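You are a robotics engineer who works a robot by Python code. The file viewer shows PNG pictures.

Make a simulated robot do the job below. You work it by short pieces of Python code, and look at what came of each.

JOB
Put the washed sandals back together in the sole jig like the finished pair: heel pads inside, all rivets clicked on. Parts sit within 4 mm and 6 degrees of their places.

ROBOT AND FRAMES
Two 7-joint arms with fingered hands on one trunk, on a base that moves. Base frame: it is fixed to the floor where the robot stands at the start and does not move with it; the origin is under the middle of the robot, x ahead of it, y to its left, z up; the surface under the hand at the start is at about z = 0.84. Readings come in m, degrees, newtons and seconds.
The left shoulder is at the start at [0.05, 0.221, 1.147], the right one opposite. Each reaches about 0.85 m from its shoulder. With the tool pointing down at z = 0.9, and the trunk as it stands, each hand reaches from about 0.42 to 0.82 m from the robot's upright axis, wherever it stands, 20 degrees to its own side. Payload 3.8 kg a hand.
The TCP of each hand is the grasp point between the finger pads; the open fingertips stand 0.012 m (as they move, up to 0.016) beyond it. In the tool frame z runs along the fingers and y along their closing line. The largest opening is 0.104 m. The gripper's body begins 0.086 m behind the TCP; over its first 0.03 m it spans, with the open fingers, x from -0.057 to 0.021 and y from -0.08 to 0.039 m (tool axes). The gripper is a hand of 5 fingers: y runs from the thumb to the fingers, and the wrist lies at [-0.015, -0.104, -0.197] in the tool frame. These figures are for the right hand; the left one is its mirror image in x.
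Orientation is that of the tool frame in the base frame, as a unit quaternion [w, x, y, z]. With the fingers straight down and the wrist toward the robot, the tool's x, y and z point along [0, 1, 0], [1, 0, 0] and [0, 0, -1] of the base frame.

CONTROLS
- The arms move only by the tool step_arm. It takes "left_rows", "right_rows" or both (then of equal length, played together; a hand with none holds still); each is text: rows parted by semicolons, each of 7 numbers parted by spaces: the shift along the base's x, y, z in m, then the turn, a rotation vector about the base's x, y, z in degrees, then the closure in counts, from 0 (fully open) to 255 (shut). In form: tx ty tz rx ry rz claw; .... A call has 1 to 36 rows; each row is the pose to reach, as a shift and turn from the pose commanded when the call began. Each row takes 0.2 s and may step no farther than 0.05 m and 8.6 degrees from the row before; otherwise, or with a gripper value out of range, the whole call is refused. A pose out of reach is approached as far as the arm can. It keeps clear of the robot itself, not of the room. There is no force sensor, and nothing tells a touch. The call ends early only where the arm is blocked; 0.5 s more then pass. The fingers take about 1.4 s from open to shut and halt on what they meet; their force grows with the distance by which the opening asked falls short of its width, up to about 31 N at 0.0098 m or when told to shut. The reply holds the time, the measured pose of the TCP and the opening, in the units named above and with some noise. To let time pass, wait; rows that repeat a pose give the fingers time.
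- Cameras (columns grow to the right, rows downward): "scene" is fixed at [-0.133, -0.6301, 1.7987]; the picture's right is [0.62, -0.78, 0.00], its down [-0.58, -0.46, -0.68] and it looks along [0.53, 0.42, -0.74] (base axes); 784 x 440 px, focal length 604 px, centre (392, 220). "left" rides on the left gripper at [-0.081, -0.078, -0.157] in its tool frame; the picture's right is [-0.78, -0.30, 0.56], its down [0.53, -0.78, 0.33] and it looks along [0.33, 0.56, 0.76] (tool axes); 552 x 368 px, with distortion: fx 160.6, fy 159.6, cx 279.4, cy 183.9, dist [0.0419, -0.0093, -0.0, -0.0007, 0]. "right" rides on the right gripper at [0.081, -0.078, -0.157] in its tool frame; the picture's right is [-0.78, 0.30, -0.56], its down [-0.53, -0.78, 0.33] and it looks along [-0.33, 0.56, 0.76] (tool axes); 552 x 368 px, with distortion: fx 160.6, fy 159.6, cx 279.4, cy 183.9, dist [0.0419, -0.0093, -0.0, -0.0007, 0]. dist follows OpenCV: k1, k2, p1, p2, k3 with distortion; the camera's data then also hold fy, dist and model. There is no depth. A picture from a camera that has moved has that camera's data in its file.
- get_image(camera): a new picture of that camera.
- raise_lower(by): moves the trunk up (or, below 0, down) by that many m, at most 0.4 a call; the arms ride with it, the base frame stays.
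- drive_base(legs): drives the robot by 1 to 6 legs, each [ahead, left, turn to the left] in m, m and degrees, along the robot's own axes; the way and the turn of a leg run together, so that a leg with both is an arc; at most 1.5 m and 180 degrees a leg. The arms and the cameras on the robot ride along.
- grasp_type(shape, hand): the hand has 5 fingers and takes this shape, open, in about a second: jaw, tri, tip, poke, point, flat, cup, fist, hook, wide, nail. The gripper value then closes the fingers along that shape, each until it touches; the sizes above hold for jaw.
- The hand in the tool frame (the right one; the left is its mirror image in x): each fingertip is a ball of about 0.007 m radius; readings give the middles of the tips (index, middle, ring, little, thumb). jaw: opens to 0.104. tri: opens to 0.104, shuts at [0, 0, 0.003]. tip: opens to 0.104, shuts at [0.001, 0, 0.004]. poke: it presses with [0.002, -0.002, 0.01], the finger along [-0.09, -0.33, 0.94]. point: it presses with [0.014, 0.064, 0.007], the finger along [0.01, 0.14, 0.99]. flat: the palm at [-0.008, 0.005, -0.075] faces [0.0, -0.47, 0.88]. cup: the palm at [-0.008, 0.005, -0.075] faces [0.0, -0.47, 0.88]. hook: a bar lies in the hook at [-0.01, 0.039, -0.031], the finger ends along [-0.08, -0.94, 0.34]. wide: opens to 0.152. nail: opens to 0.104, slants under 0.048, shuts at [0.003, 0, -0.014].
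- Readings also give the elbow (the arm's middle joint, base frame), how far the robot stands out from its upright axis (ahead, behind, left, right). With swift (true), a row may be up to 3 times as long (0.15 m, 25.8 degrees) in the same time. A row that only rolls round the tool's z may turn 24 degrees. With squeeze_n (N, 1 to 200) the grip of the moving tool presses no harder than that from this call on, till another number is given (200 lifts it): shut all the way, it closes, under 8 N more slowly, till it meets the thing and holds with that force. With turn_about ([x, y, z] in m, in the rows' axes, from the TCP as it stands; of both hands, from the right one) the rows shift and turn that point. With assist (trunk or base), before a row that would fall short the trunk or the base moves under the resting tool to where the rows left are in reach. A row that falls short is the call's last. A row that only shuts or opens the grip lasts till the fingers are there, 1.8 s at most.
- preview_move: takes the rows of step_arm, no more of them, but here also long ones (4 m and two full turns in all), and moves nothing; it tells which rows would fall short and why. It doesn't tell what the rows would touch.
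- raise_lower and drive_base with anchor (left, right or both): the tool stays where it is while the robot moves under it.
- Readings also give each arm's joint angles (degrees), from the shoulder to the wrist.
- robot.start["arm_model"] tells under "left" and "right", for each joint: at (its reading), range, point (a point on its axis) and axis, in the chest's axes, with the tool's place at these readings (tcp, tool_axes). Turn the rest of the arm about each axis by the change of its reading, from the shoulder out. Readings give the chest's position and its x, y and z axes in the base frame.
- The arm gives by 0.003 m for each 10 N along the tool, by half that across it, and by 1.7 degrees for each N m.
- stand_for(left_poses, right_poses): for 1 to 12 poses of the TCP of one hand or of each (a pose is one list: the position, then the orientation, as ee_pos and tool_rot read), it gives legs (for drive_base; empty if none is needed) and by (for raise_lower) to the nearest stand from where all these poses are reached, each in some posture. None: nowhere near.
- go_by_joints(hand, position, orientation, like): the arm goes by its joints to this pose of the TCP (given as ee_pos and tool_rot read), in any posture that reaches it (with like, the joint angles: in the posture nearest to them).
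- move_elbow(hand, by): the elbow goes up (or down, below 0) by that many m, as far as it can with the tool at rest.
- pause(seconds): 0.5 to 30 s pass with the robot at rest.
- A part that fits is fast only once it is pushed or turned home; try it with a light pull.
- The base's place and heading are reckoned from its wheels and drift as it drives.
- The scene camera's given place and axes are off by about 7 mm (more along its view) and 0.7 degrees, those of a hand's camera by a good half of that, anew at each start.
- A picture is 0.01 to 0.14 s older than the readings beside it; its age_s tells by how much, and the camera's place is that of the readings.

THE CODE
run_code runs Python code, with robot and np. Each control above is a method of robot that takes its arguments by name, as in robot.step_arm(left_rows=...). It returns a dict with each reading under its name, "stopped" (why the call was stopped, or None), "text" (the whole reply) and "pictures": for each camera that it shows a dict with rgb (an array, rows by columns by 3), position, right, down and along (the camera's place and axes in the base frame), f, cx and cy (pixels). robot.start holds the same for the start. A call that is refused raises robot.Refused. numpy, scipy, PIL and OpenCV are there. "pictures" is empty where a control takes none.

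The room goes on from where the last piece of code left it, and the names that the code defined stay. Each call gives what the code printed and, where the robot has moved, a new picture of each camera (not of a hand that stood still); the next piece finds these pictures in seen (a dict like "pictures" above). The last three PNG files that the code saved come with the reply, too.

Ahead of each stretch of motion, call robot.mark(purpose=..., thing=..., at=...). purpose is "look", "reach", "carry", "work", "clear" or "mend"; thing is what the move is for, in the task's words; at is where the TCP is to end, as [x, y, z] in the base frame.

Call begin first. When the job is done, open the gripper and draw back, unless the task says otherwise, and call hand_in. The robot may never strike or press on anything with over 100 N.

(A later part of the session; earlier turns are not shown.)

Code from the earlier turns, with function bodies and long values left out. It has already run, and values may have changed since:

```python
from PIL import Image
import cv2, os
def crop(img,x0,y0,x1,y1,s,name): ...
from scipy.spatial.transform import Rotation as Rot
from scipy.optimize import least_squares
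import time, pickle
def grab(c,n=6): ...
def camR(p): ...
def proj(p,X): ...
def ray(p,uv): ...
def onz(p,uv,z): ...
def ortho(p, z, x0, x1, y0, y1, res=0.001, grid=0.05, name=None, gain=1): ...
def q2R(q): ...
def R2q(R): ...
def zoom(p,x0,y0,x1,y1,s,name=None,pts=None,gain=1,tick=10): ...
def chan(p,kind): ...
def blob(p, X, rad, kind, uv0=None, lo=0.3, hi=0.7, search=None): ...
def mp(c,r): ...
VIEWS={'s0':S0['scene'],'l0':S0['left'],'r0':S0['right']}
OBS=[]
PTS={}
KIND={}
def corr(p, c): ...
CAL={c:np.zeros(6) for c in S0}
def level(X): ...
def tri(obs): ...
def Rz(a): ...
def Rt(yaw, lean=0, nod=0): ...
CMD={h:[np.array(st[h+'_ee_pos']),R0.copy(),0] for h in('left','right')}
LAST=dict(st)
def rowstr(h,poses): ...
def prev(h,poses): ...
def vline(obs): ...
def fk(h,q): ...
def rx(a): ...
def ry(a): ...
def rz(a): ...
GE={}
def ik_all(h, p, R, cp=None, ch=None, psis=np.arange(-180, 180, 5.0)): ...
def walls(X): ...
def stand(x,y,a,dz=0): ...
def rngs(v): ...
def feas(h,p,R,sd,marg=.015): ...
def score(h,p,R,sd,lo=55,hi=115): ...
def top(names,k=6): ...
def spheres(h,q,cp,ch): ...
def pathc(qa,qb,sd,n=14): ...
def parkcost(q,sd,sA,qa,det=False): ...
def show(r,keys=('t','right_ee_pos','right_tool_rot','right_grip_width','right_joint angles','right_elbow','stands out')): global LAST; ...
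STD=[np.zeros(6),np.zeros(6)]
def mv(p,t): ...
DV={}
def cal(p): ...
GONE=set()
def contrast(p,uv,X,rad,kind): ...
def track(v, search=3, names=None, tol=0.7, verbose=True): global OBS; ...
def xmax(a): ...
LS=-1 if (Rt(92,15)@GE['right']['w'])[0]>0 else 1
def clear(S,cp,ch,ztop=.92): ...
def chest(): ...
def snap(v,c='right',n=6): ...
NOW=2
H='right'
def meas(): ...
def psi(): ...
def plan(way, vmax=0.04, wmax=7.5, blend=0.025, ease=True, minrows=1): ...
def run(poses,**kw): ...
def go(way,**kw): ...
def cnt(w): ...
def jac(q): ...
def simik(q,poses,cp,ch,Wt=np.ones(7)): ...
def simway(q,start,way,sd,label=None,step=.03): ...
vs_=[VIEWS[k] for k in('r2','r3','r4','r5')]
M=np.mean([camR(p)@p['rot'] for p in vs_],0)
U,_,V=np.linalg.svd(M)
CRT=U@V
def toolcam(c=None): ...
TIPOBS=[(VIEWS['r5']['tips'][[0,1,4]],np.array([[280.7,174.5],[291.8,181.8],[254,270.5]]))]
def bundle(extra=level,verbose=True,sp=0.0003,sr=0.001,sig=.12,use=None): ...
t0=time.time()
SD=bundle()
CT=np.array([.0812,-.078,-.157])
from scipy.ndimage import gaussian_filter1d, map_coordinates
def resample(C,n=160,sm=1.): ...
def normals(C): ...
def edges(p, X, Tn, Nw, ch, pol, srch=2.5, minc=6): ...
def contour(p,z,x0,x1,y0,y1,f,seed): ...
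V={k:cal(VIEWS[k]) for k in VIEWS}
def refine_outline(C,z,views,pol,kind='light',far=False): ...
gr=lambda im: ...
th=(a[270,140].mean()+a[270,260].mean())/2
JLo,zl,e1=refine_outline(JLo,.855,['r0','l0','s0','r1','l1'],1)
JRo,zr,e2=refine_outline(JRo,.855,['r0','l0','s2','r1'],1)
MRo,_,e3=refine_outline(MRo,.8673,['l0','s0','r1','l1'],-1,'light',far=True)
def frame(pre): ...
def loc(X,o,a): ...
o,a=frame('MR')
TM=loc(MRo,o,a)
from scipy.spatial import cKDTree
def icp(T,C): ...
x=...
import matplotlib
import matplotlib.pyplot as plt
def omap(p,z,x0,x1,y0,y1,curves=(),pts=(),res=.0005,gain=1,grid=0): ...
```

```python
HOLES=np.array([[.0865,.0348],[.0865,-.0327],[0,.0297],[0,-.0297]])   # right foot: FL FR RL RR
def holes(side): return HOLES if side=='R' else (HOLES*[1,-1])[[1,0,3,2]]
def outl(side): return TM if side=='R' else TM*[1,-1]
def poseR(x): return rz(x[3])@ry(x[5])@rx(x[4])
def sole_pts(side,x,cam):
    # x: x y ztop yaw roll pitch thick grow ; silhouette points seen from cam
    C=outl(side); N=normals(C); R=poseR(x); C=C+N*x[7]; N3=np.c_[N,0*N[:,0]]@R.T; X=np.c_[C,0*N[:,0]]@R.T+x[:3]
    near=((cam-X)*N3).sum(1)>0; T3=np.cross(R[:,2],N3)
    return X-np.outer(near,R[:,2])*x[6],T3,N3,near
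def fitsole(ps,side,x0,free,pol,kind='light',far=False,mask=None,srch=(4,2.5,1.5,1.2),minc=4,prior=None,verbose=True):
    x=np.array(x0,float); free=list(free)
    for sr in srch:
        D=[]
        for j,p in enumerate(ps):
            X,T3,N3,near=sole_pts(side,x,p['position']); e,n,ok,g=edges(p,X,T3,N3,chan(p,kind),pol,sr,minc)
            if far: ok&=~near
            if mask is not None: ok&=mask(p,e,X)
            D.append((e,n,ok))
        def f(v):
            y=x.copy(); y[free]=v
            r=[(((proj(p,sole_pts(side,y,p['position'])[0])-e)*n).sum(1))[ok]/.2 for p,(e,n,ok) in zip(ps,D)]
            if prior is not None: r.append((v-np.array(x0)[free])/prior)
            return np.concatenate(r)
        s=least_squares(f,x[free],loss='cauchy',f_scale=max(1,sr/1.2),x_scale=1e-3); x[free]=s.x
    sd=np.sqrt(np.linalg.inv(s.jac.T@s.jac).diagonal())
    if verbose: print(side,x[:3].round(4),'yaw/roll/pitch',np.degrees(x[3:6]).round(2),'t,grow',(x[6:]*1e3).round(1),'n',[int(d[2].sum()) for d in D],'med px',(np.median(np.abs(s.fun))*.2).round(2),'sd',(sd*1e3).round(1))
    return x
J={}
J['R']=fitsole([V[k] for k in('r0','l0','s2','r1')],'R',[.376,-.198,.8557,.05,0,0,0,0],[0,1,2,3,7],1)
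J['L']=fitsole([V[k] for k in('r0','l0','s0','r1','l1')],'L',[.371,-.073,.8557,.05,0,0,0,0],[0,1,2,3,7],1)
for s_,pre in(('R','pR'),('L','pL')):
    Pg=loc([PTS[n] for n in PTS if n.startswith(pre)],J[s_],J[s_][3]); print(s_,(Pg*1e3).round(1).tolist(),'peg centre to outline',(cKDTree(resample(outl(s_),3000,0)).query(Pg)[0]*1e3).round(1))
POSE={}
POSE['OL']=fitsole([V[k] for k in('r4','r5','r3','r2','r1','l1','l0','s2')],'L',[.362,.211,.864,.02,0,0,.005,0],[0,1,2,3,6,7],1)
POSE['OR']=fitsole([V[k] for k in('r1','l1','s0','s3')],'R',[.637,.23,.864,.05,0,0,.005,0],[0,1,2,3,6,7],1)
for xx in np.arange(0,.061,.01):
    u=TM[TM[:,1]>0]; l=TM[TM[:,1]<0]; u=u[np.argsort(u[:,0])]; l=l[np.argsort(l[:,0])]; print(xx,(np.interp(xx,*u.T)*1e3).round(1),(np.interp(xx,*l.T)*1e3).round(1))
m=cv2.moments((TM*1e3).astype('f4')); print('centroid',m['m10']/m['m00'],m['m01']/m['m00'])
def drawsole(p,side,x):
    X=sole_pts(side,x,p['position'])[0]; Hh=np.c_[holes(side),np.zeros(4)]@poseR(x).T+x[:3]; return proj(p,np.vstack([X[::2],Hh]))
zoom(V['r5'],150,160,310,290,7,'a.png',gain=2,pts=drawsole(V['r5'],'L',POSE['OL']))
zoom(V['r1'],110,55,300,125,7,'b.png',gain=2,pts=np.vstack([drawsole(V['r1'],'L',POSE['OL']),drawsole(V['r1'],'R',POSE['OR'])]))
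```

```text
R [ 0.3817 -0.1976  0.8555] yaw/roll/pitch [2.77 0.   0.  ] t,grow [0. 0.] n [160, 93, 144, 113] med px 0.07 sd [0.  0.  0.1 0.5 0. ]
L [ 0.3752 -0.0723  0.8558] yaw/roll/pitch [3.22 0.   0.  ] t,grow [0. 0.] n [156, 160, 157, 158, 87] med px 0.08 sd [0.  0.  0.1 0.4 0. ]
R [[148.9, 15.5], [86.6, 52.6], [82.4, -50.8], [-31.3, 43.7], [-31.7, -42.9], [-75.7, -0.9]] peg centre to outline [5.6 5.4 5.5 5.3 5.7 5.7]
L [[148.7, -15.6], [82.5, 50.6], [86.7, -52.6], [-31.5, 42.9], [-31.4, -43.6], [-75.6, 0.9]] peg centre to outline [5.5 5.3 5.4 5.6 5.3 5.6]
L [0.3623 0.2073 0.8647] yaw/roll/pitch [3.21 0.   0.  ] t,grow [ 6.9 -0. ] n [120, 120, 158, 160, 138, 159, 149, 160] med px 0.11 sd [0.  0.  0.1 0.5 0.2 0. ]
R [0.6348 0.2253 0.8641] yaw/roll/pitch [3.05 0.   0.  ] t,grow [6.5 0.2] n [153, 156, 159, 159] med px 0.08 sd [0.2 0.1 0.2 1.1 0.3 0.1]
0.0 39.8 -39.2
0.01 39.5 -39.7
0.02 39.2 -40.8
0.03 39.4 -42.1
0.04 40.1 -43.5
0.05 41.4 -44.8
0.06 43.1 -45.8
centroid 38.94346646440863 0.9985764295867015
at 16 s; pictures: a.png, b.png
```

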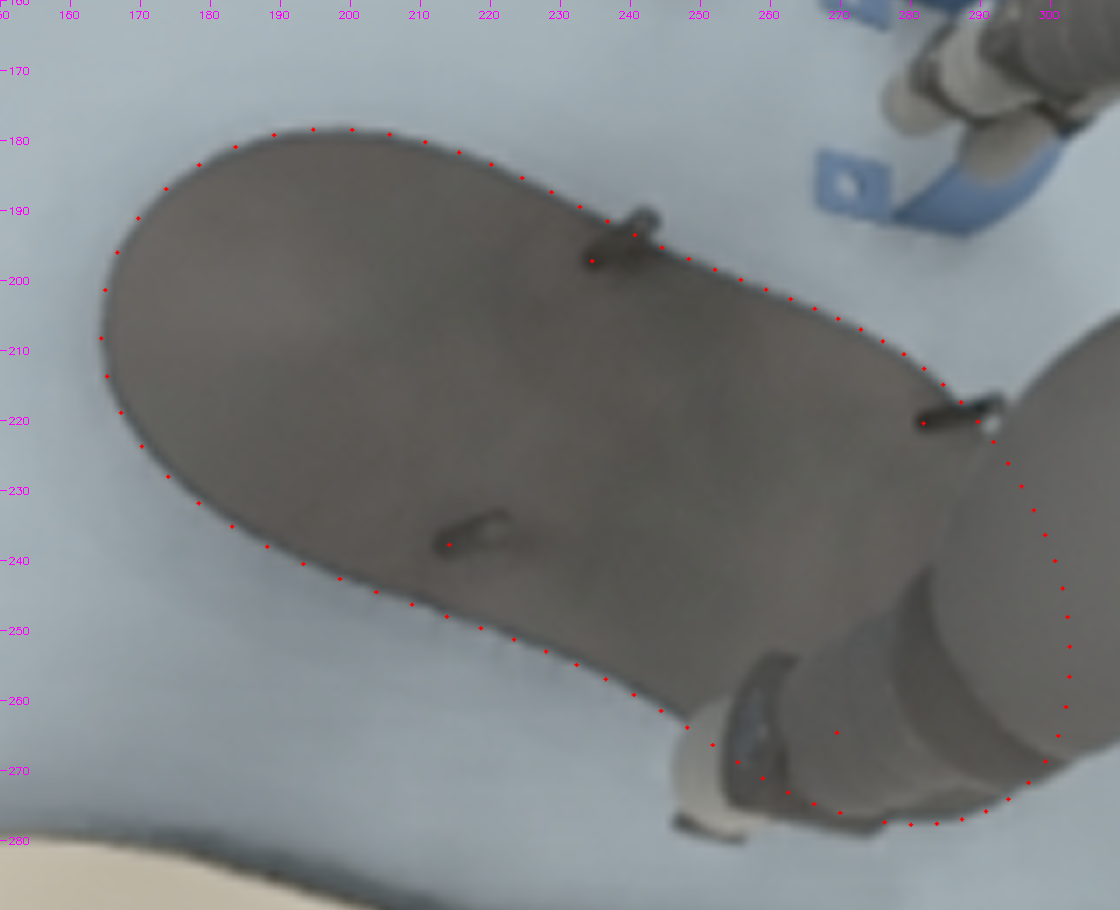

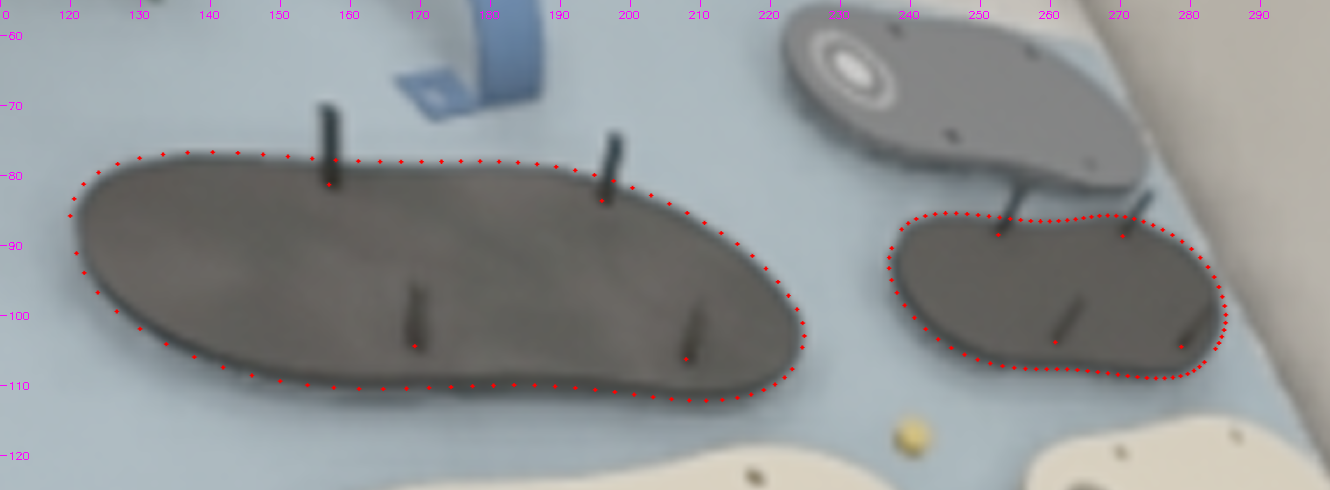

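```python
J['L'][3]=J['R'][3]=np.radians(3.0); ZJ=.8556
def tcp_of(p):
    tc=toolcam(); R=camR(p).T@camR(tc); return p['position']-R@tc['position'],R
for k in('r4','r5'):
    t,R=tcp_of(V[k]); print(t.round(4),Rot.from_matrix(R@CMD[H][1].T).as_rotvec(degrees=True).round(2))
t=np.mean([tcp_of(V[k])[0] for k in('r4','r5')]+[VIEWS[k]['tcp'] for k in('r4','r5')],0); CMD[H][0]=t
_go=go
def go(way,check=True,zmin=.985,**kw):
    pk={k:kw.pop(k) for k in list(kw) if k in('vmax','wmax','blend','ease','minrows')}
    ps=plan(way,**pk)
    if check:
        cp,ch=chest(); Q=simik(LAST['right_joint angles'],ps,cp,ch); g=GE[H]['rng']; F=[fk(H,a)[2] for a in Q]
        E=np.array([cp+ch@f[3] for f in F]); W=np.array([cp+ch@f[5] for f in F]); m=np.minimum(Q-g[:,0],g[:,1]-Q).min(0)
        assert E[:,2].min()>zmin and m.min()>.5 and min(walls(e) for e in E)>.085 and min(walls(e) for e in W)>.07,(E[:,2].min(),m.round(0),min(walls(e) for e in E),min(walls(e) for e in W))
    return run(ps,**kw)
def grip(g,**kw): return run([(CMD[H][0],CMD[H][1],g)],**kw)
print((Rt(92,0,1.3)@np.array([[0,.048,.004],[0,-.048,.002]]).T)[2],(Rt(92,0,-1.3)@np.array([[0,.048,.004],[0,-.048,.002]]).T)[2])
NOD=1.3 if abs(np.diff((Rt(92,0,1.3)@np.array([[0,.048,.004],[0,-.048,.002]]).T)[2])[0])<.001 else -1.3
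def solegrasp(side,x,depth,gx=.036,lean=0):
    gy=(.0016 if side=='L' else -.0016)+.0007
    R=Rt(90+np.degrees(x[3]),LS*lean,NOD); c=x[:3]+rz(x[3])@np.array([gx,gy,-depth]); return c-R@np.array([0,0,.003]),R
pg,Rg=solegrasp('L',POSE['OL'],.0024); print(pg,NOD)
robot.mark(purpose='reach',thing='left outsole',at=pg.round(3).tolist())
r=go([(pg+[0,0,.035],Rg,cnt(.096)),(pg,Rg,cnt(.096),.02)])
snap('r6')
r=grip(255,squeeze_n=15); print(r['right_fingertips'])
snap('r7')
```

```text
[0.3947 0.2126 0.9382] [-0.04 -0.1   0.1 ]
[0.3946 0.2124 0.9386] [-0.31 -0.15 -0.03]
[-0.00508796 -0.00091049] [-0.00290998 -0.00308848]
[0.39812831 0.21157255 0.86527998] -1.3
t 17.5 stop None pos [0.3975 0.2104 0.8668] err [-0.6 -1.2  1.5] rot [-0.49 -0.4   0.1 ] w 0.0933 psi 87.1 elbow [0.3311, -0.2153, 1.0508] q [74.1, 83.8, -60.2, 119.3, 97.4, -55.2, -16.6]
t 19.0 stop None pos [0.3975 0.2105 0.867 ] err [-0.6 -1.1  1.7] rot [-0.49 -0.4   0.1 ] w 0.0801 psi 87.1 elbow [0.3311, -0.2153, 1.0508] q [74.1, 83.8, -60.2, 119.3, 97.5, -55.2, -16.6]
[[0.0086, 0.045, 0.0043], [-0.0082, 0.0471, 0.0039], [-0.0252, -0.0073, -0.0611], [-0.0361, -0.0082, -0.0667], [-0.0003, -0.0475, 0.0024]]
at 19 s; pictures: scene, right
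```

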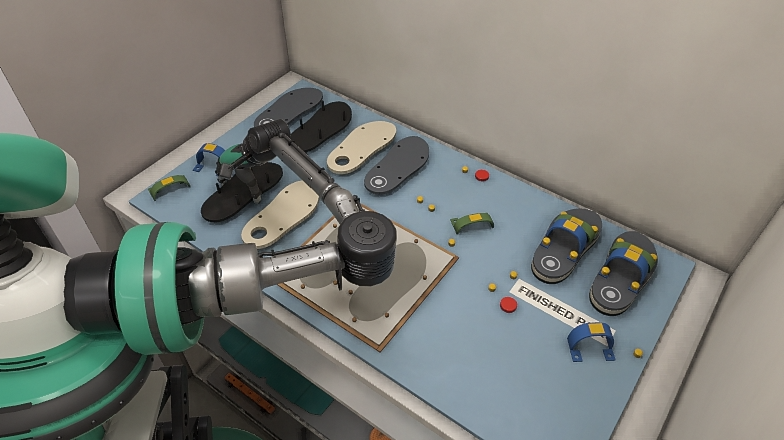

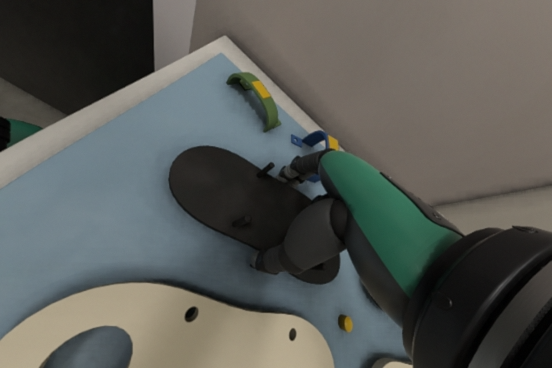

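```python
def handmask(p):
    # rough picture area covered by the hand (right camera), grown a little
    tc=toolcam(); m=np.zeros(p['rgb'].shape[:2],np.uint8); T=p['tips']; uv=proj(tc,T); d=np.linalg.norm(T-tc['position'],axis=1)
    cv2.fillPoly(m,[np.array([(316,165),(328,147),(355,152),(465,230),(552,225),(552,368),(412,368),(398,322),(345,250),(335,215)])],1)
    for i,root,w in((0,(326,158),15),(1,(332,178),11),(4,(325,226),36)):
        r=int(.0085/d[i]*160)+1; a=uv[i]; b=np.array(root,float)
        for t in np.linspace(0,1,14): cv2.circle(m,tuple(np.round(a+(b-a)*t).astype(int).tolist()),int(r+(w-r)*min(1,t*(1.15 if i==4 else 2.5))),1,-1)
    cv2.circle(m,(322,203),14,1,-1)
    return cv2.dilate(m,np.ones((3,3),np.uint8))
def nomask(p,e,X):
    if p['name']!='right' or 'tips' not in p: return np.ones(len(e),bool)
    m=handmask(p); i=np.clip(np.round(e).astype(int),0,[551,367]); return m[i[:,1],i[:,0]]==0
for v in('r6','r7'): track(v,search=4)
SD=bundle(verbose=2); V={k:cal(VIEWS[k]) for k in VIEWS}
for k in('r6','r7'):
    t,R=tcp_of(V[k]); print(t.round(4),Rot.from_matrix(R@CMD[H][1].T).as_rotvec(degrees=True).round(2),VIEWS[k]['tcp'])
x0=POSE['OL'].copy(); x0[6]=.0063
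x6=fitsole([V['r6']],'L',x0,[0,1,2,3,4,5],1,mask=nomask)
x7=fitsole([V['r7']],'L',x0,[0,1,2,3,4,5],1,mask=nomask)
p=dict(V['r7']); p['rgb']=p['rgb'].copy(); p['f32']=p['f32']+handmask(p)[...,None]*np.array([0,0,25.])
zoom(p,150,125,360,300,6,'a.png',gain=2,pts=drawsole(V['r7'],'L',x7))
```

```text
r6 0 []
r7 0 []
scene [ -1.   -2.7 -13.2] [-0.33  0.42 -0.4 ] sd [2.7 1.6 3.4] [0.06 0.14 0.16]
right [ 3.3  1.5 15.8] [-0.06  0.18  0.  ] sd [0.4 0.6 0.9] [0.13 0.09 0.15]
stand 0 [0.7 2.5 0.1] [0.   0.01 0.49]
stand 1 [-0.5 -3.2 -0. ] [-0.01 -0.01  0.01]
r4 5 rms 0.06 [] [-0.1 -0.4  0.2  2.2 -0.1 -0.7]
r5 5 rms 0.05 [] [ 0.3  0.4 -0.1 -1.3  0.5 -0.5]
[0.3979 0.2096 0.8661] [-0.51 -0.26  0.11] [0.3975 0.2104 0.8668]
[0.3979 0.2097 0.8663] [-0.49 -0.25  0.1 ] [0.3975 0.2105 0.867 ]
L [0.3617 0.2066 0.8667] yaw/roll/pitch [ 3.29  0.55 -0.01] t,grow [ 6.3 -0. ] n [101] med px 0.06 sd [0.1 0.1 0.3 1.3 5.1 3.4]
L [0.3619 0.2082 0.8669] yaw/roll/pitch [ 3.29 -0.08 -0.17] t,grow [ 6.3 -0. ] n [97] med px 0.07 sd [0.1 0.1 0.3 1.6 5.8 3.8]
at 19 s; pictures: a.png
```

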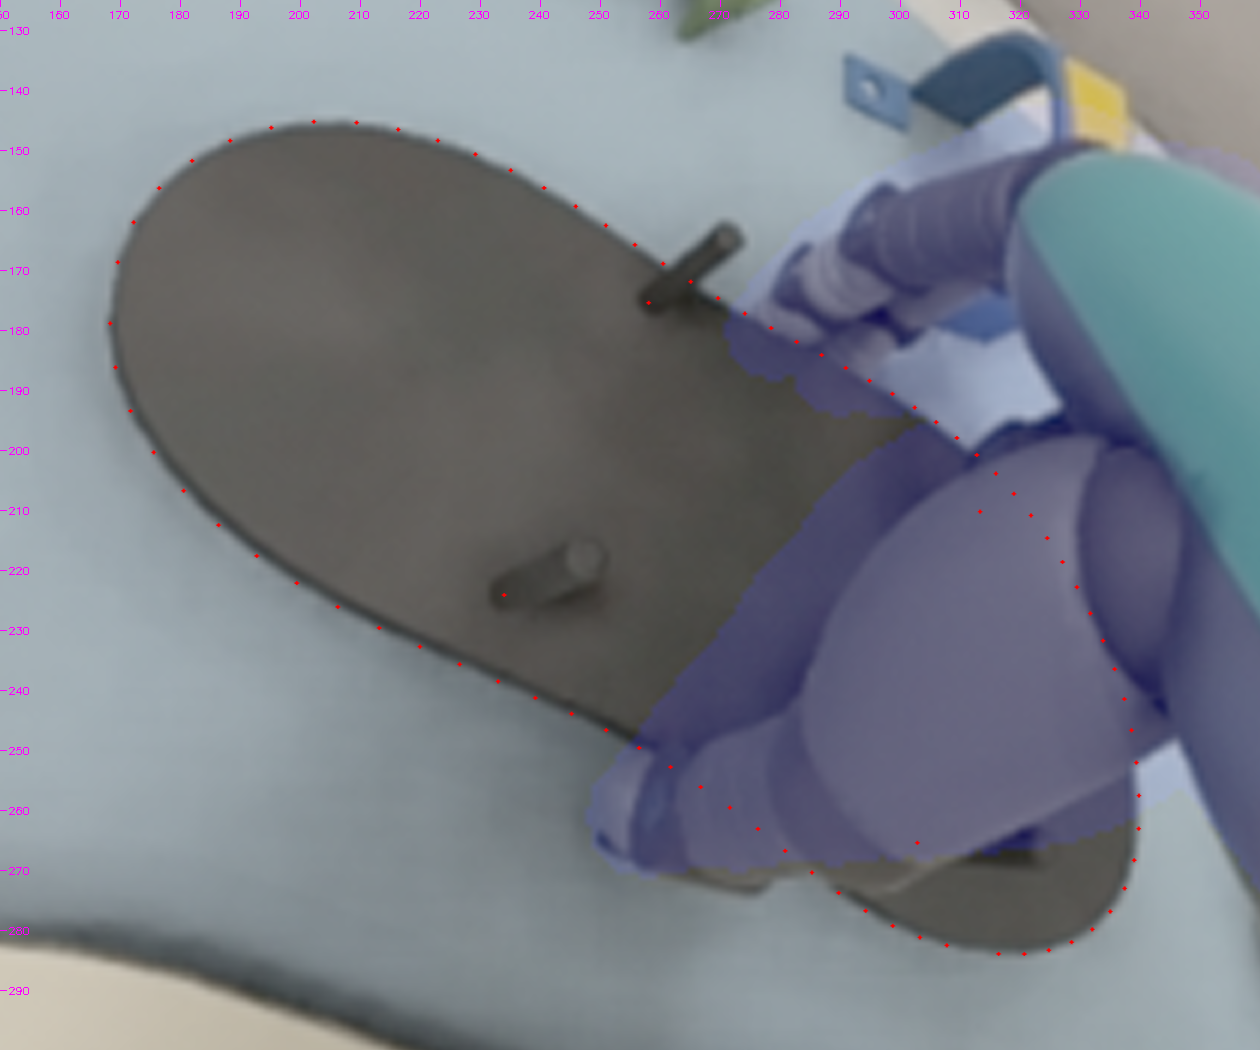

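```python
def track(v,search=3,names=None,tol=.7,verbose=True):
    global OBS
    DV.pop(v,None); p=cal(VIEWS[v]); OBS=[o for o in OBS if o[0]!=v]
    cnt_={}
    for o in OBS: cnt_[o[1]]=cnt_.get(o[1],0)+1
    hm=handmask(p) if p['name']=='right' else None; p0=p; c0=np.zeros(6)
    for it in range(2):
        F=[]
        for n in (names or PTS):
            if n in GONE or n not in KIND: continue
            k,rad=KIND[n]; uv=blob(p,PTS[n],rad,k,search=search if it==0 else None)
            if uv is None or (hm is not None and hm[int(uv[1]),int(uv[0])]): continue
            c,s=contrast(p,uv,PTS[n],rad*.85,k)
            if c>(9 if k!='yel' else 35) and s<.3*c and np.linalg.norm(uv-proj(p,PTS[n]))<(search+2 if it==0 else 1.5): F.append((n,uv))
        g=[f for f in F if cnt_.get(f[0],0)>=2]
        if len(g)<1 or hm is None: break
        X=np.array([PTS[f[0]] for f in g]); U=np.array([f[1] for f in g])
        s=least_squares(lambda c:np.concatenate([(proj(corr(p0,c),X)-U).ravel()/.2,c/([.001]*3+[.003]*3)]),np.zeros(6),loss='soft_l1',x_scale=1e-3); c0=s.x; p=corr(p0,c0)
    F=[f for f in F if np.linalg.norm(proj(p,PTS[f[0]])-f[1])<(tol if cnt_.get(f[0],0)>=2 else 1.5)]
    for n,uv in F: OBS.append((v,n,uv,1. if KIND[n][0] in('dark','light') else .6))
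    if hm is not None: DV[v]=c0
    if verbose: print(v,len(F),[f[0] for f in F],(c0*1e3).round(1))
    return p
def Tm(p,R): T=np.eye(4); T[:3,:3]=R; T[:3,3]=p; return T
def Tx(x): return Tm(x[:3],poseR(x))
def xT(T,x):
    y=np.array(x,float); y[:3]=T[:3,3]; y[3],y[5],y[4]=Rot.from_matrix(T[:3,:3]).as_euler('ZYX'); return y
def refit():
    global V
    V={k:cal(VIEWS[k]) for k in VIEWS}
    J['R']=fitsole([V[k] for k in('r0','l0','s2','r1')],'R',J['R'],[0,1,2,3],1,srch=(2,1.2))
    J['L']=fitsole([V[k] for k in('r0','l0','s0','r1','l1')],'L',J['L'],[0,1,2,3],1,srch=(2,1.2))
    d=J['L'][:2]-J['R'][:2]; a=(np.arctan2(-d[0],d[1])*2+J['L'][3]+J['R'][3])/4; J['L'][3]=J['R'][3]=a; J['L'][2]=J['R'][2]=(J['L'][2]+J['R'][2])/2
for v in('r6','r7'): track(v,search=4)
SD=bundle(verbose=2); refit()
x7=fitsole([V['r7']],'L',x7,[0,1,2,3],1,mask=nomask); x7[4:6]=0
GRASP=np.linalg.inv(Tm(*tcp_of(V['r7'])))@Tx(x7)
def target(side,ztop,dx=0,dy=0):
    x=J[side].copy(); x[2]=ztop; x[0]+=dx; x[1]+=dy; return x
def hand_for(x):
    T=Tx(x)@np.linalg.inv(GRASP); return T[:3,3],T[:3,:3]
ph,Rh=hand_for(target('L',J['L'][2]+.006+.013)); print(ph)
robot.mark(purpose='carry',thing='left outsole to the sole jig',at=(ph-[0,0,.009]).round(3).tolist())
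p0,R_=CMD[H][:2]
r=go([(p0+[0,0,.04],R_,255,.025),((*ph[:2],p0[2]+.04),Rh,255),(ph,Rh,255,.02)])
snap('r8'); track('r8',search=4); V['r8']=cal(VIEWS['r8'])
xp=xT(Tm(*tcp_of(V['r8']))@GRASP,x7); print(xp)
x8=fitsole([V['r8']],'L',xp,[0,1,2,3,4,5],1,mask=nomask)
zoom(V['r8'],110,110,380,368,5,'a.png',gain=1.6,pts=drawsole(V['r8'],'L',x8))
```

```text
r6 3 ['MR_FL', 'MR_RL', 'r1'] [-0.2 -0.1  1.2  0.5 -0.4  1.4]
r7 3 ['MR_FL', 'MR_RL', 'r1'] [-0.2 -0.2  1.3  0.5 -0.3  1.4]
scene [-2.1 -3.4 -7.5] [-0.36  0.49 -0.32] sd [2.6 1.5 2.3] [0.06 0.14 0.16]
right [ 3.3  1.3 16.5] [-0.16  0.21  0.07] sd [0.4 0.6 0.8] [0.13 0.08 0.15]
stand 0 [-0.3  4.7  0.1] [0.   0.01 0.5 ]
stand 1 [-0.9 -1.6 -0.1] [-0.01 -0.01  0.02]
r6 3 rms 0.03 [] [ 0.  -0.1  0.3  0.2  0.1  0.4]
r7 3 rms 0.03 [] [-0.  -0.1  0.3  0.3  0.1  0.4]
R [ 0.3807 -0.1964  0.8572] yaw/roll/pitch [2.74 0.   0.  ] t,grow [0. 0.] n [160, 93, 147, 114] med px 0.14 sd [0.1 0.  0.1 0.7]
L [ 0.3745 -0.0714  0.8573] yaw/roll/pitch [3.16 0.   0.  ] t,grow [0. 0.] n [156, 160, 157, 157, 88] med px 0.13 sd [0.  0.  0.1 0.5]
L [0.3622 0.2089 0.8662] yaw/roll/pitch [ 3.16 -0.08 -0.17] t,grow [ 6.3 -0. ] n [97] med px 0.07 sd [0.  0.  0.1 0.7]
[ 0.41025429 -0.07057866  0.87617506]
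t 22.4 stop None pos [ 0.4111 -0.0704  0.8745] err [ 0.8  0.2 -1.7] rot [-0.36 -0.17  0.28] w 0.0801 psi 102.0 elbow [0.1456, -0.3338, 1.1222] q [86.2, 130.7, -80.6, 119.4, 133.3, -64.1, -70.3]
r8 10 ['MR_FL', 'MR_RL', 'MR_RR', 'IL_C', 'pL_FR', 'pL_RR', 'pL_H', 'pR_FL', 'pR_RL', 'r3'] [-0.4  0.9 -1.3 -2.4  2.1  1.4]
[ 3.75353414e-01 -7.24054984e-02  8.75700279e-01  5.26114358e-02
 -6.02159879e-03 -3.34142193e-03  6.30000000e-03 -1.21275452e-05]
L [ 0.3757 -0.0727  0.876 ] yaw/roll/pitch [ 3.05 -0.58 -0.16] t,grow [ 6.3 -0. ] n [92] med px 0.1 sd [0.2 0.2 0.4 2.3 6.3 4.8]
at 22 s; pictures: scene, right, a.png
```

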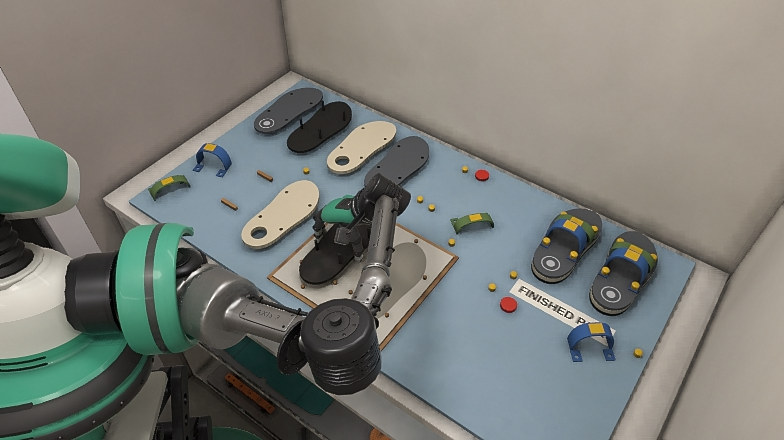

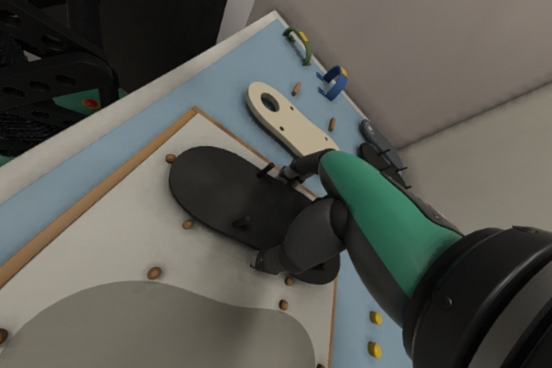

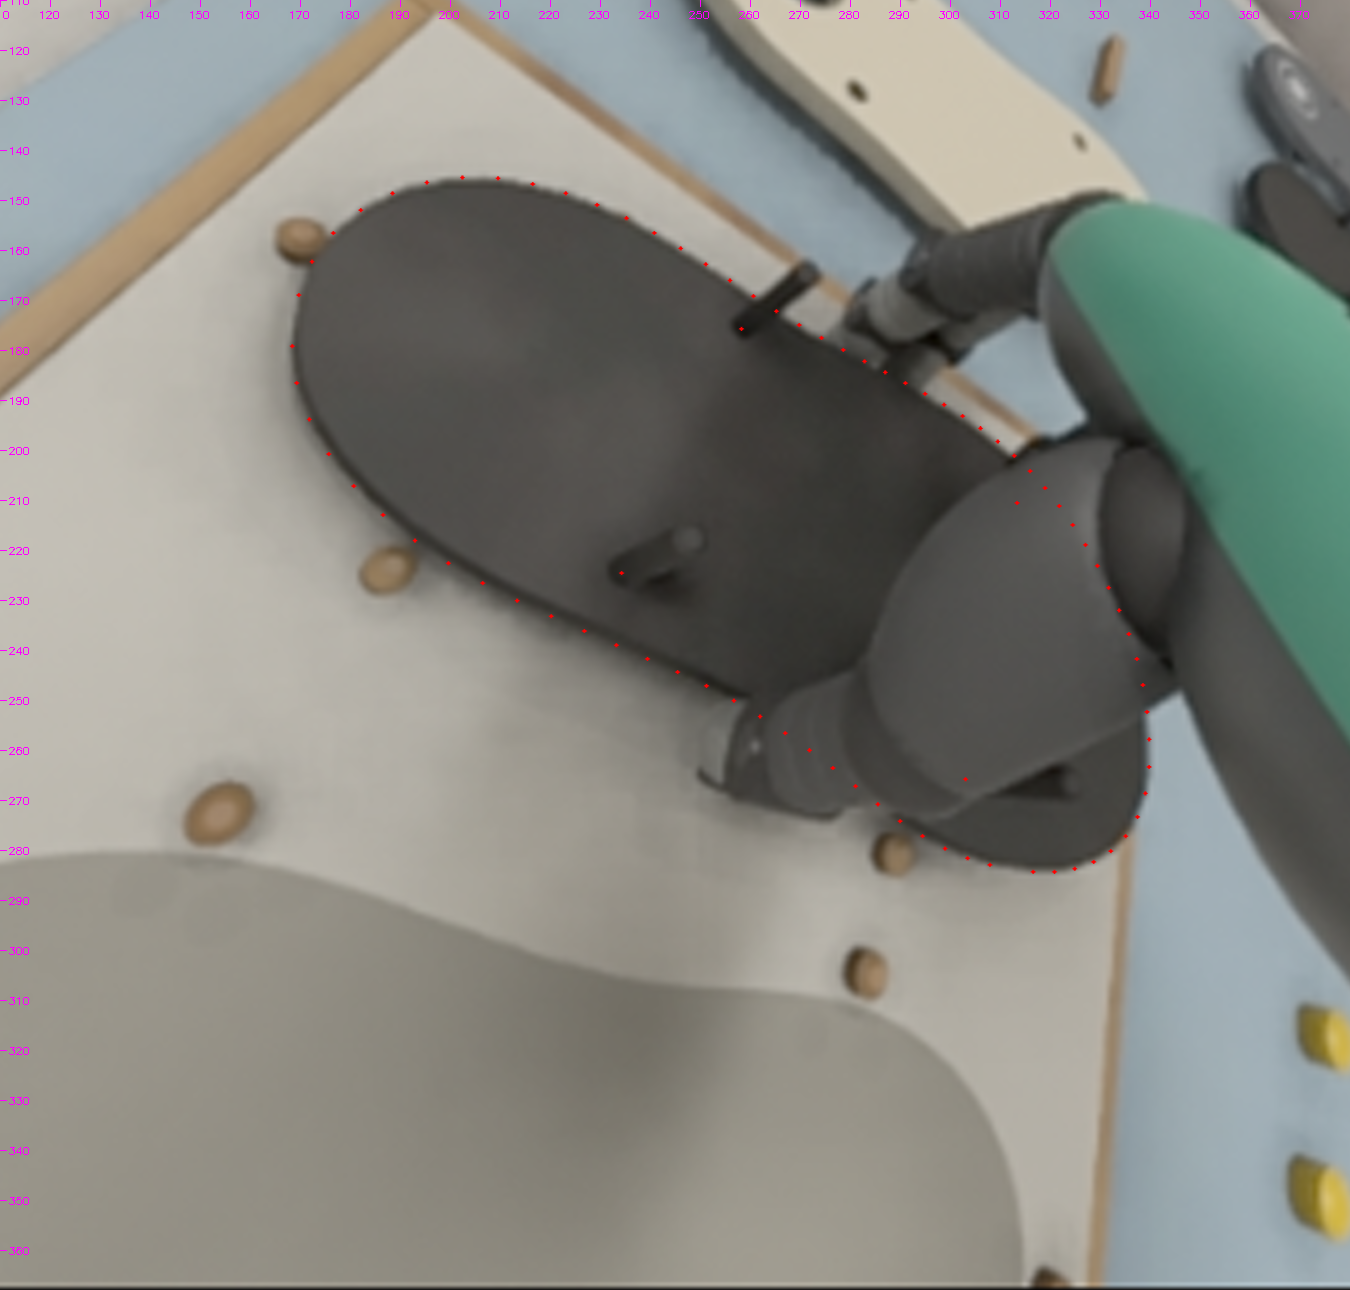

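```python
def holescale():
    d=[np.linalg.norm(PTS[p+'_FL']+PTS[p+'_FR']-PTS[p+'_RL']-PTS[p+'_RR'])/2 for p in('MR','ML','IR')]; return np.mean(d)
for i in range(3): SD=bundle(verbose=(4 if i==2 else 0))
V={k:cal(VIEWS[k]) for k in VIEWS}
o,a=frame('MR'); MRo=TM@rz(a)[:2,:2].T+o[:2]
MRo,_,e3=refine_outline(MRo,o[2],['l0','s0','r1','l1'],-1,'light',far=True); TM=loc(MRo,o,a); print(e3,TM.min(0),TM.max(0))
hh=[]
for pre in('MR','ML','IR'):
    o,a=frame(pre); h=loc([PTS[pre+'_'+k] for k in('FL','FR','RL','RR')],o,a); print(pre,o.round(4),np.degrees(a).round(2),(h*1e3).round(1).tolist())
    hh.append(h if pre[1]=='R' else (h*[1,-1])[[1,0,3,2]])
HOLES=np.mean(hh,0); refit()
x8=fitsole([V['r8']],'L',x8,[0,1,2,3,4,5],1,mask=nomask)
jr=fitsole([V['r8']],'R',J['R'],[0,1,3],1,mask=nomask)
s8=snap('s8','scene'); V['s8']=cal(s8)
x8b=fitsole([V['r8'],V['s8']],'L',x8,[0,1,2,3,4,5],1,mask=nomask,srch=(1.5,1.2))
print('offset',(x8b[:3]-J['L'][:3]).round(4),np.degrees(x8b[3]-J['L'][3]).round(2), 'tcp',tcp_of(V['r8'])[0].round(4))
```

```text
scene [-3.  -4.4 -5. ] [-0.39  0.53 -0.28] sd [1.6 1.4 1.6] [0.06 0.08 0.08]
right [ 3.1  0.9 16.3] [-0.2   0.25  0.1 ] sd [0.4 0.5 0.8] [0.07 0.06 0.07]
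stand 0 [-1.   5.8  0. ] [0.   0.   0.55]
stand 1 [-1.  -0.7 -0.2] [-0.01 -0.    0.07]
r5 5 rms 0.04 [] [ 0.2  0.5 -0.4 -1.6  0.3 -1.1]
r6 3 rms 0.02 [] [ 0.1 -0.2  0.3  0.5  0.2  0.2]
r7 3 rms 0.02 [] [ 0.  -0.3  0.3  0.6  0.2  0.2]
r8 10 rms 0.11 [] [ 0.1  0.1 -0.9 -1.5  1.3  1.4]
0.0563214930736833 [-0.06958033 -0.0458654 ] [0.1424344 0.046948 ]
MR [0.3687 0.0866 0.8699] 2.88 [[85.9, 34.6], [86.0, -32.4], [0.0, 29.5], [-0.0, -29.5]]
ML [0.6393 0.1027 0.8697] 2.71 [[85.6, 32.7], [85.4, -34.2], [-0.1, 29.5], [0.1, -29.5]]
IR [ 0.6443 -0.006   0.8681] 2.71 [[86.0, 34.8], [86.0, -32.1], [-0.0, 29.5], [0.0, -29.5]]
R [ 0.3802 -0.1951  0.8584] yaw/roll/pitch [2.73 0.   0.  ] t,grow [0. 0.] n [160, 94, 145, 114] med px 0.07 sd [0.  0.  0.1 0.5]
L [ 0.3739 -0.0706  0.8586] yaw/roll/pitch [3.11 0.   0.  ] t,grow [0. 0.] n [156, 160, 157, 158, 88] med px 0.08 sd [0.  0.  0.  0.4]
L [ 0.3751 -0.0722  0.8776] yaw/roll/pitch [ 3.05 -0.74 -0.04] t,grow [ 6.3 -0. ] n [95] med px 0.11 sd [0.2 0.2 0.4 2.2 6.  4.6]
R [ 0.3803 -0.1949  0.8585] yaw/roll/pitch [2.57 0.   0.  ] t,grow [0. 0.] n [75] med px 0.11 sd [0.1 0.  0.6]
L [ 0.3749 -0.072   0.8775] yaw/roll/pitch [ 2.97 -1.04 -0.13] t,grow [ 6.3 -0. ] n [92, 132] med px 0.13 sd [0.1 0.1 0.1 0.8 2.5 1.3]
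offset [ 0.0011 -0.0014  0.0191] 0.05 tcp [ 0.411  -0.0704  0.876 ]
at 22 s; pictures: none, as the robot has not moved
```

```python
def corrected(xnow,xwant,view):
    # commanded pose that moves the held part from xnow to xwant
    t,R=tcp_of(view); D=Tx(xwant)@np.linalg.inv(Tx(xnow)); t2=D[:3,:3]@t+D[:3,3]
    return CMD[H][0]+(t2-t),D[:3,:3]@CMD[H][1]
def look(v,search=3,verbose=False):
    snap(v); track(v,search=search,verbose=verbose); V[v]=cal(VIEWS[v]); return V[v]
xn=x8b.copy(); xn[4]=np.radians(-.8)
p1,R1=corrected(xn,target('L',x8b[2]-.007),V['r8'])
r=go([(p1,R1,255,.005)])
look('r9',verbose=True)
x9=fitsole([V['r9']],'L',target('L',x8b[2]-.007)+[0,0,0,0,0,0,.0063,0],[0,1,2,3,4,5],1,mask=nomask)
print('offset',(x9[:3]-J['L'][:3]).round(4),np.degrees(x9[3]-J['L'][3]).round(2),'tcp',tcp_of(V['r9'])[0].round(4))
zoom(V['r9'],140,130,360,320,6,'a.png',gain=1.6,pts=drawsole(V['r9'],'L',x9))
```

```text
t 23.1 stop None pos [ 0.4105 -0.0689  0.8724] err [1.3 0.3 3.3] rot [-0.57 -0.56  0.33] w 0.08 psi 102.2 elbow [0.1455, -0.3317, 1.1202] q [86.5, 130.7, -81.8, 119.5, 133.4, -63.2, -71.1]
r9 10 ['MR_FL', 'MR_RL', 'MR_RR', 'IL_C', 'pL_FR', 'pL_RR', 'pL_H', 'pR_FL', 'pR_RL', 'r3'] [ 0.6  0.6 -0.   2.   0.8  0.5]
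L [ 0.3739 -0.0703  0.8725] yaw/roll/pitch [ 2.74  0.39 -0.75] t,grow [6.3 0. ] n [98] med px 0.07 sd [0.1 0.1 0.3 1.4 5.5 3.4]
offset [0.0001 0.0004 0.0141] -0.18 tcp [ 0.4101 -0.0688  0.8718]
at 23 s; pictures: scene, right, a.png
```

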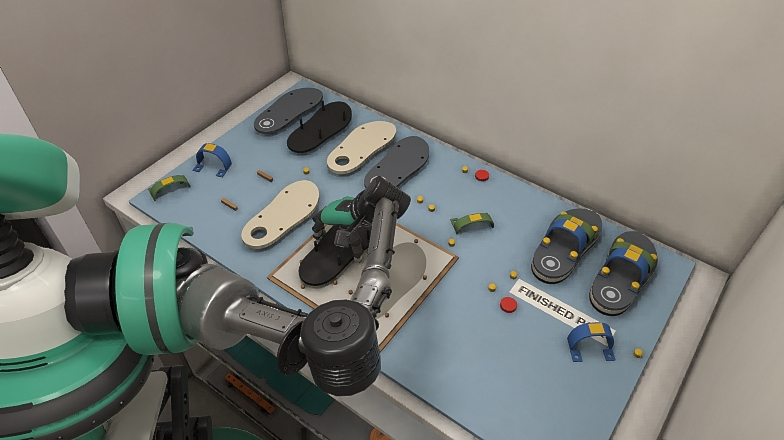

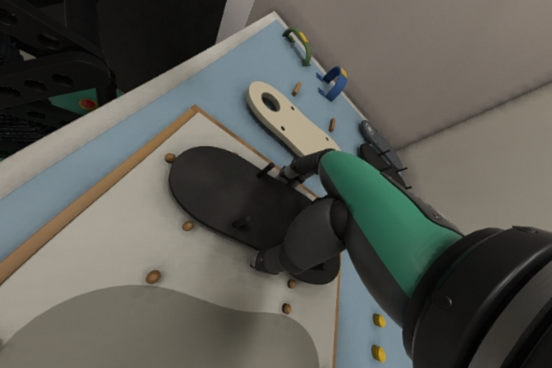

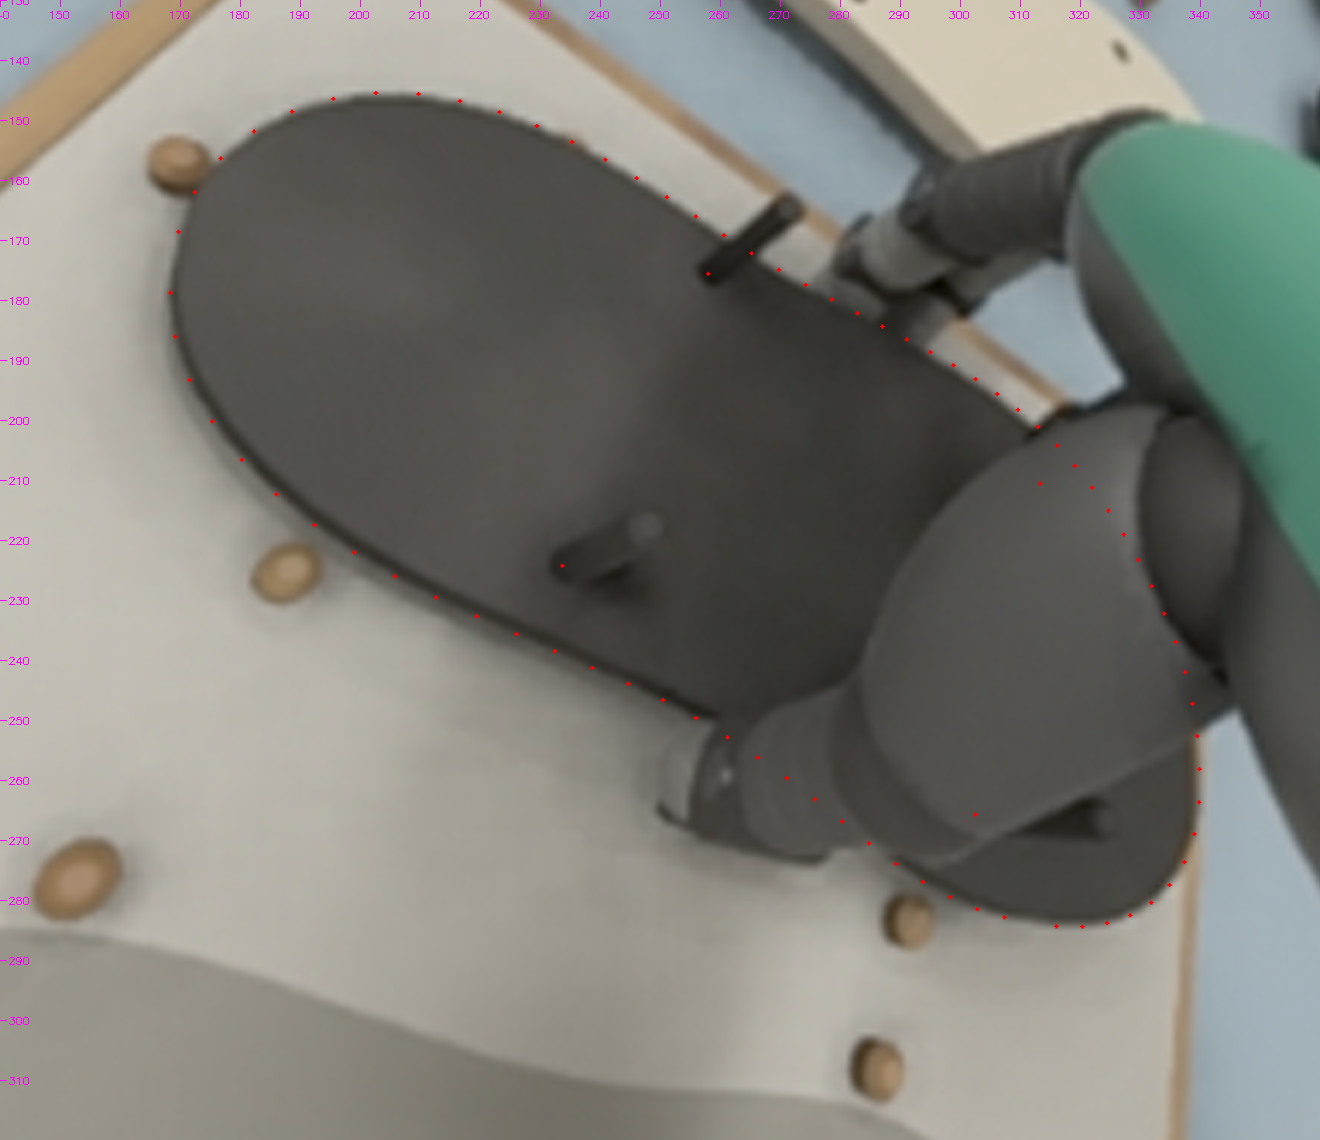

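```python
p0,R_=CMD[H][:2]; p1=p0-[0,0,.003]
r=run([(p1,R_,255),(p1,R_,255)])
robot.mark(purpose='clear',thing='left outsole',at=(p1+[0,0,.06]).round(3).tolist())
r=grip(cnt(.096))
look('r10'); x10=fitsole([V['r10']],'L',target('L',J['L'][2]+.006)+[0,0,0,0,0,0,.0063,0],[0,1,2,3,4,5],1,mask=nomask)
print('offset',(x10[:3]-J['L'][:3]).round(4),np.degrees(x10[3]-J['L'][3]).round(2),'tcp',tcp_of(V['r10'])[0].round(4))
POSE['OR']=fitsole([V[k] for k in('r1','l1','s0','s3')],'R',POSE['OR']+[-.002,0,.002,0,0,0,0,0],[0,1,2,3,6],1)
pg,Rg=solegrasp('R',POSE['OR'],.0024,lean=7); print(pg)
print(simway(LAST['right_joint angles'],CMD[H],[(p1+[0,0,.06],R_),(pg+[0,0,.06],Rg),(pg,Rg),(pg+[0,0,.05],Rg),((.41,-.195,.93),Rg),((.41,-.195,.87),Rg)],chest(),'OR-JR'))
```

```text
t 23.6 stop None pos [ 0.4107 -0.0686  0.8722] err [1.5 0.6 6.1] rot [-0.69 -0.56  0.21] w 0.0802 psi 102.3 elbow [0.1474, -0.3331, 1.1207] q [86.4, 130.5, -81.8, 119.3, 133.3, -63.1, -71.1]
t 25.1 stop None pos [ 0.4109 -0.069   0.8702] err [1.7 0.2 4.1] rot [-0.   -0.43  0.21] w 0.0933 psi 102.3 elbow [0.1476, -0.3333, 1.1177] q [86.8, 130.6, -82.6, 119.1, 133.9, -63.0, -71.8]
L [ 0.3745 -0.0692  0.8678] yaw/roll/pitch [ 2.86  3.89 -0.05] t,grow [6.3 0. ] n [100] med px 0.09 sd [0.1 0.1 0.3 1.7 5.7 3.6]
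offset [0.0006 0.0014 0.0094] -0.06 tcp [ 0.4106 -0.0688  0.8696]
R [0.6318 0.2244 0.8667] yaw/roll/pitch [2.99 0.   0.  ] t,grow [6.3 0.2] n [153, 156, 159, 159] med px 0.09 sd [0.2 0.1 0.1 0.8 0.1]
[0.66746474 0.225309   0.8672433 ]
OR-JR    elbow zmin 1.035 ymin -0.34 end [ 0.08 -0.34  1.12] margin 3 (j2) q [ 88. 143. -88. 109. 139. -71. -95.]
[ 88.28321218 142.56316509 -88.17716475 109.28075505 138.67299892
 -70.61925113 -94.94126601]
at 25 s; pictures: scene, right
```

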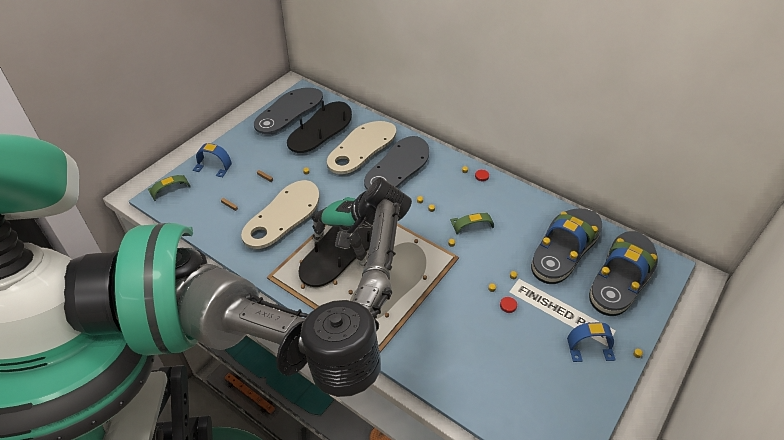

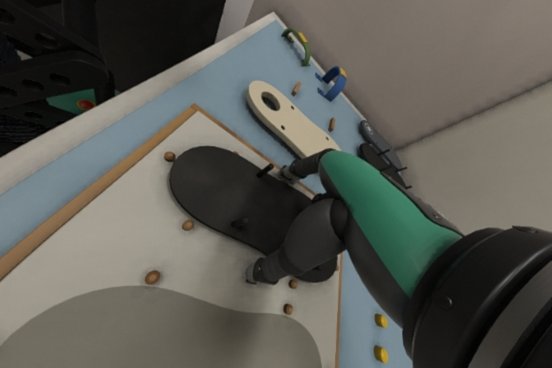

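```python
s10=snap('s10','scene'); V['s10']=cal(s10)
xb=fitsole([V['r10'],V['s10']],'L',x10,[0,1,2,3,4,5],1,mask=nomask,srch=(1.5,1.2))
print(LAST['right_fingertips'])
zoom(V['r10'],140,130,360,320,6,'a.png',gain=1.6,pts=drawsole(V['r10'],'L',xb))
zoom(V['s10'],285,205,375,295,12,'b.png',gain=1.6)
```

```text
L [ 0.3746 -0.0693  0.8681] yaw/roll/pitch [2.95 3.59 0.15] t,grow [6.3 0. ] n [100, 130] med px 0.1 sd [0.1 0.  0.1 0.8 2.6 1.3]
[[0.0087, 0.0544, 0.0038], [-0.0076, 0.0584, 0.0043], [-0.0252, -0.0069, -0.0569], [-0.0369, -0.0067, -0.0631], [-0.0001, -0.0572, 0.0013]]
at 25 s; pictures: a.png, b.png
```

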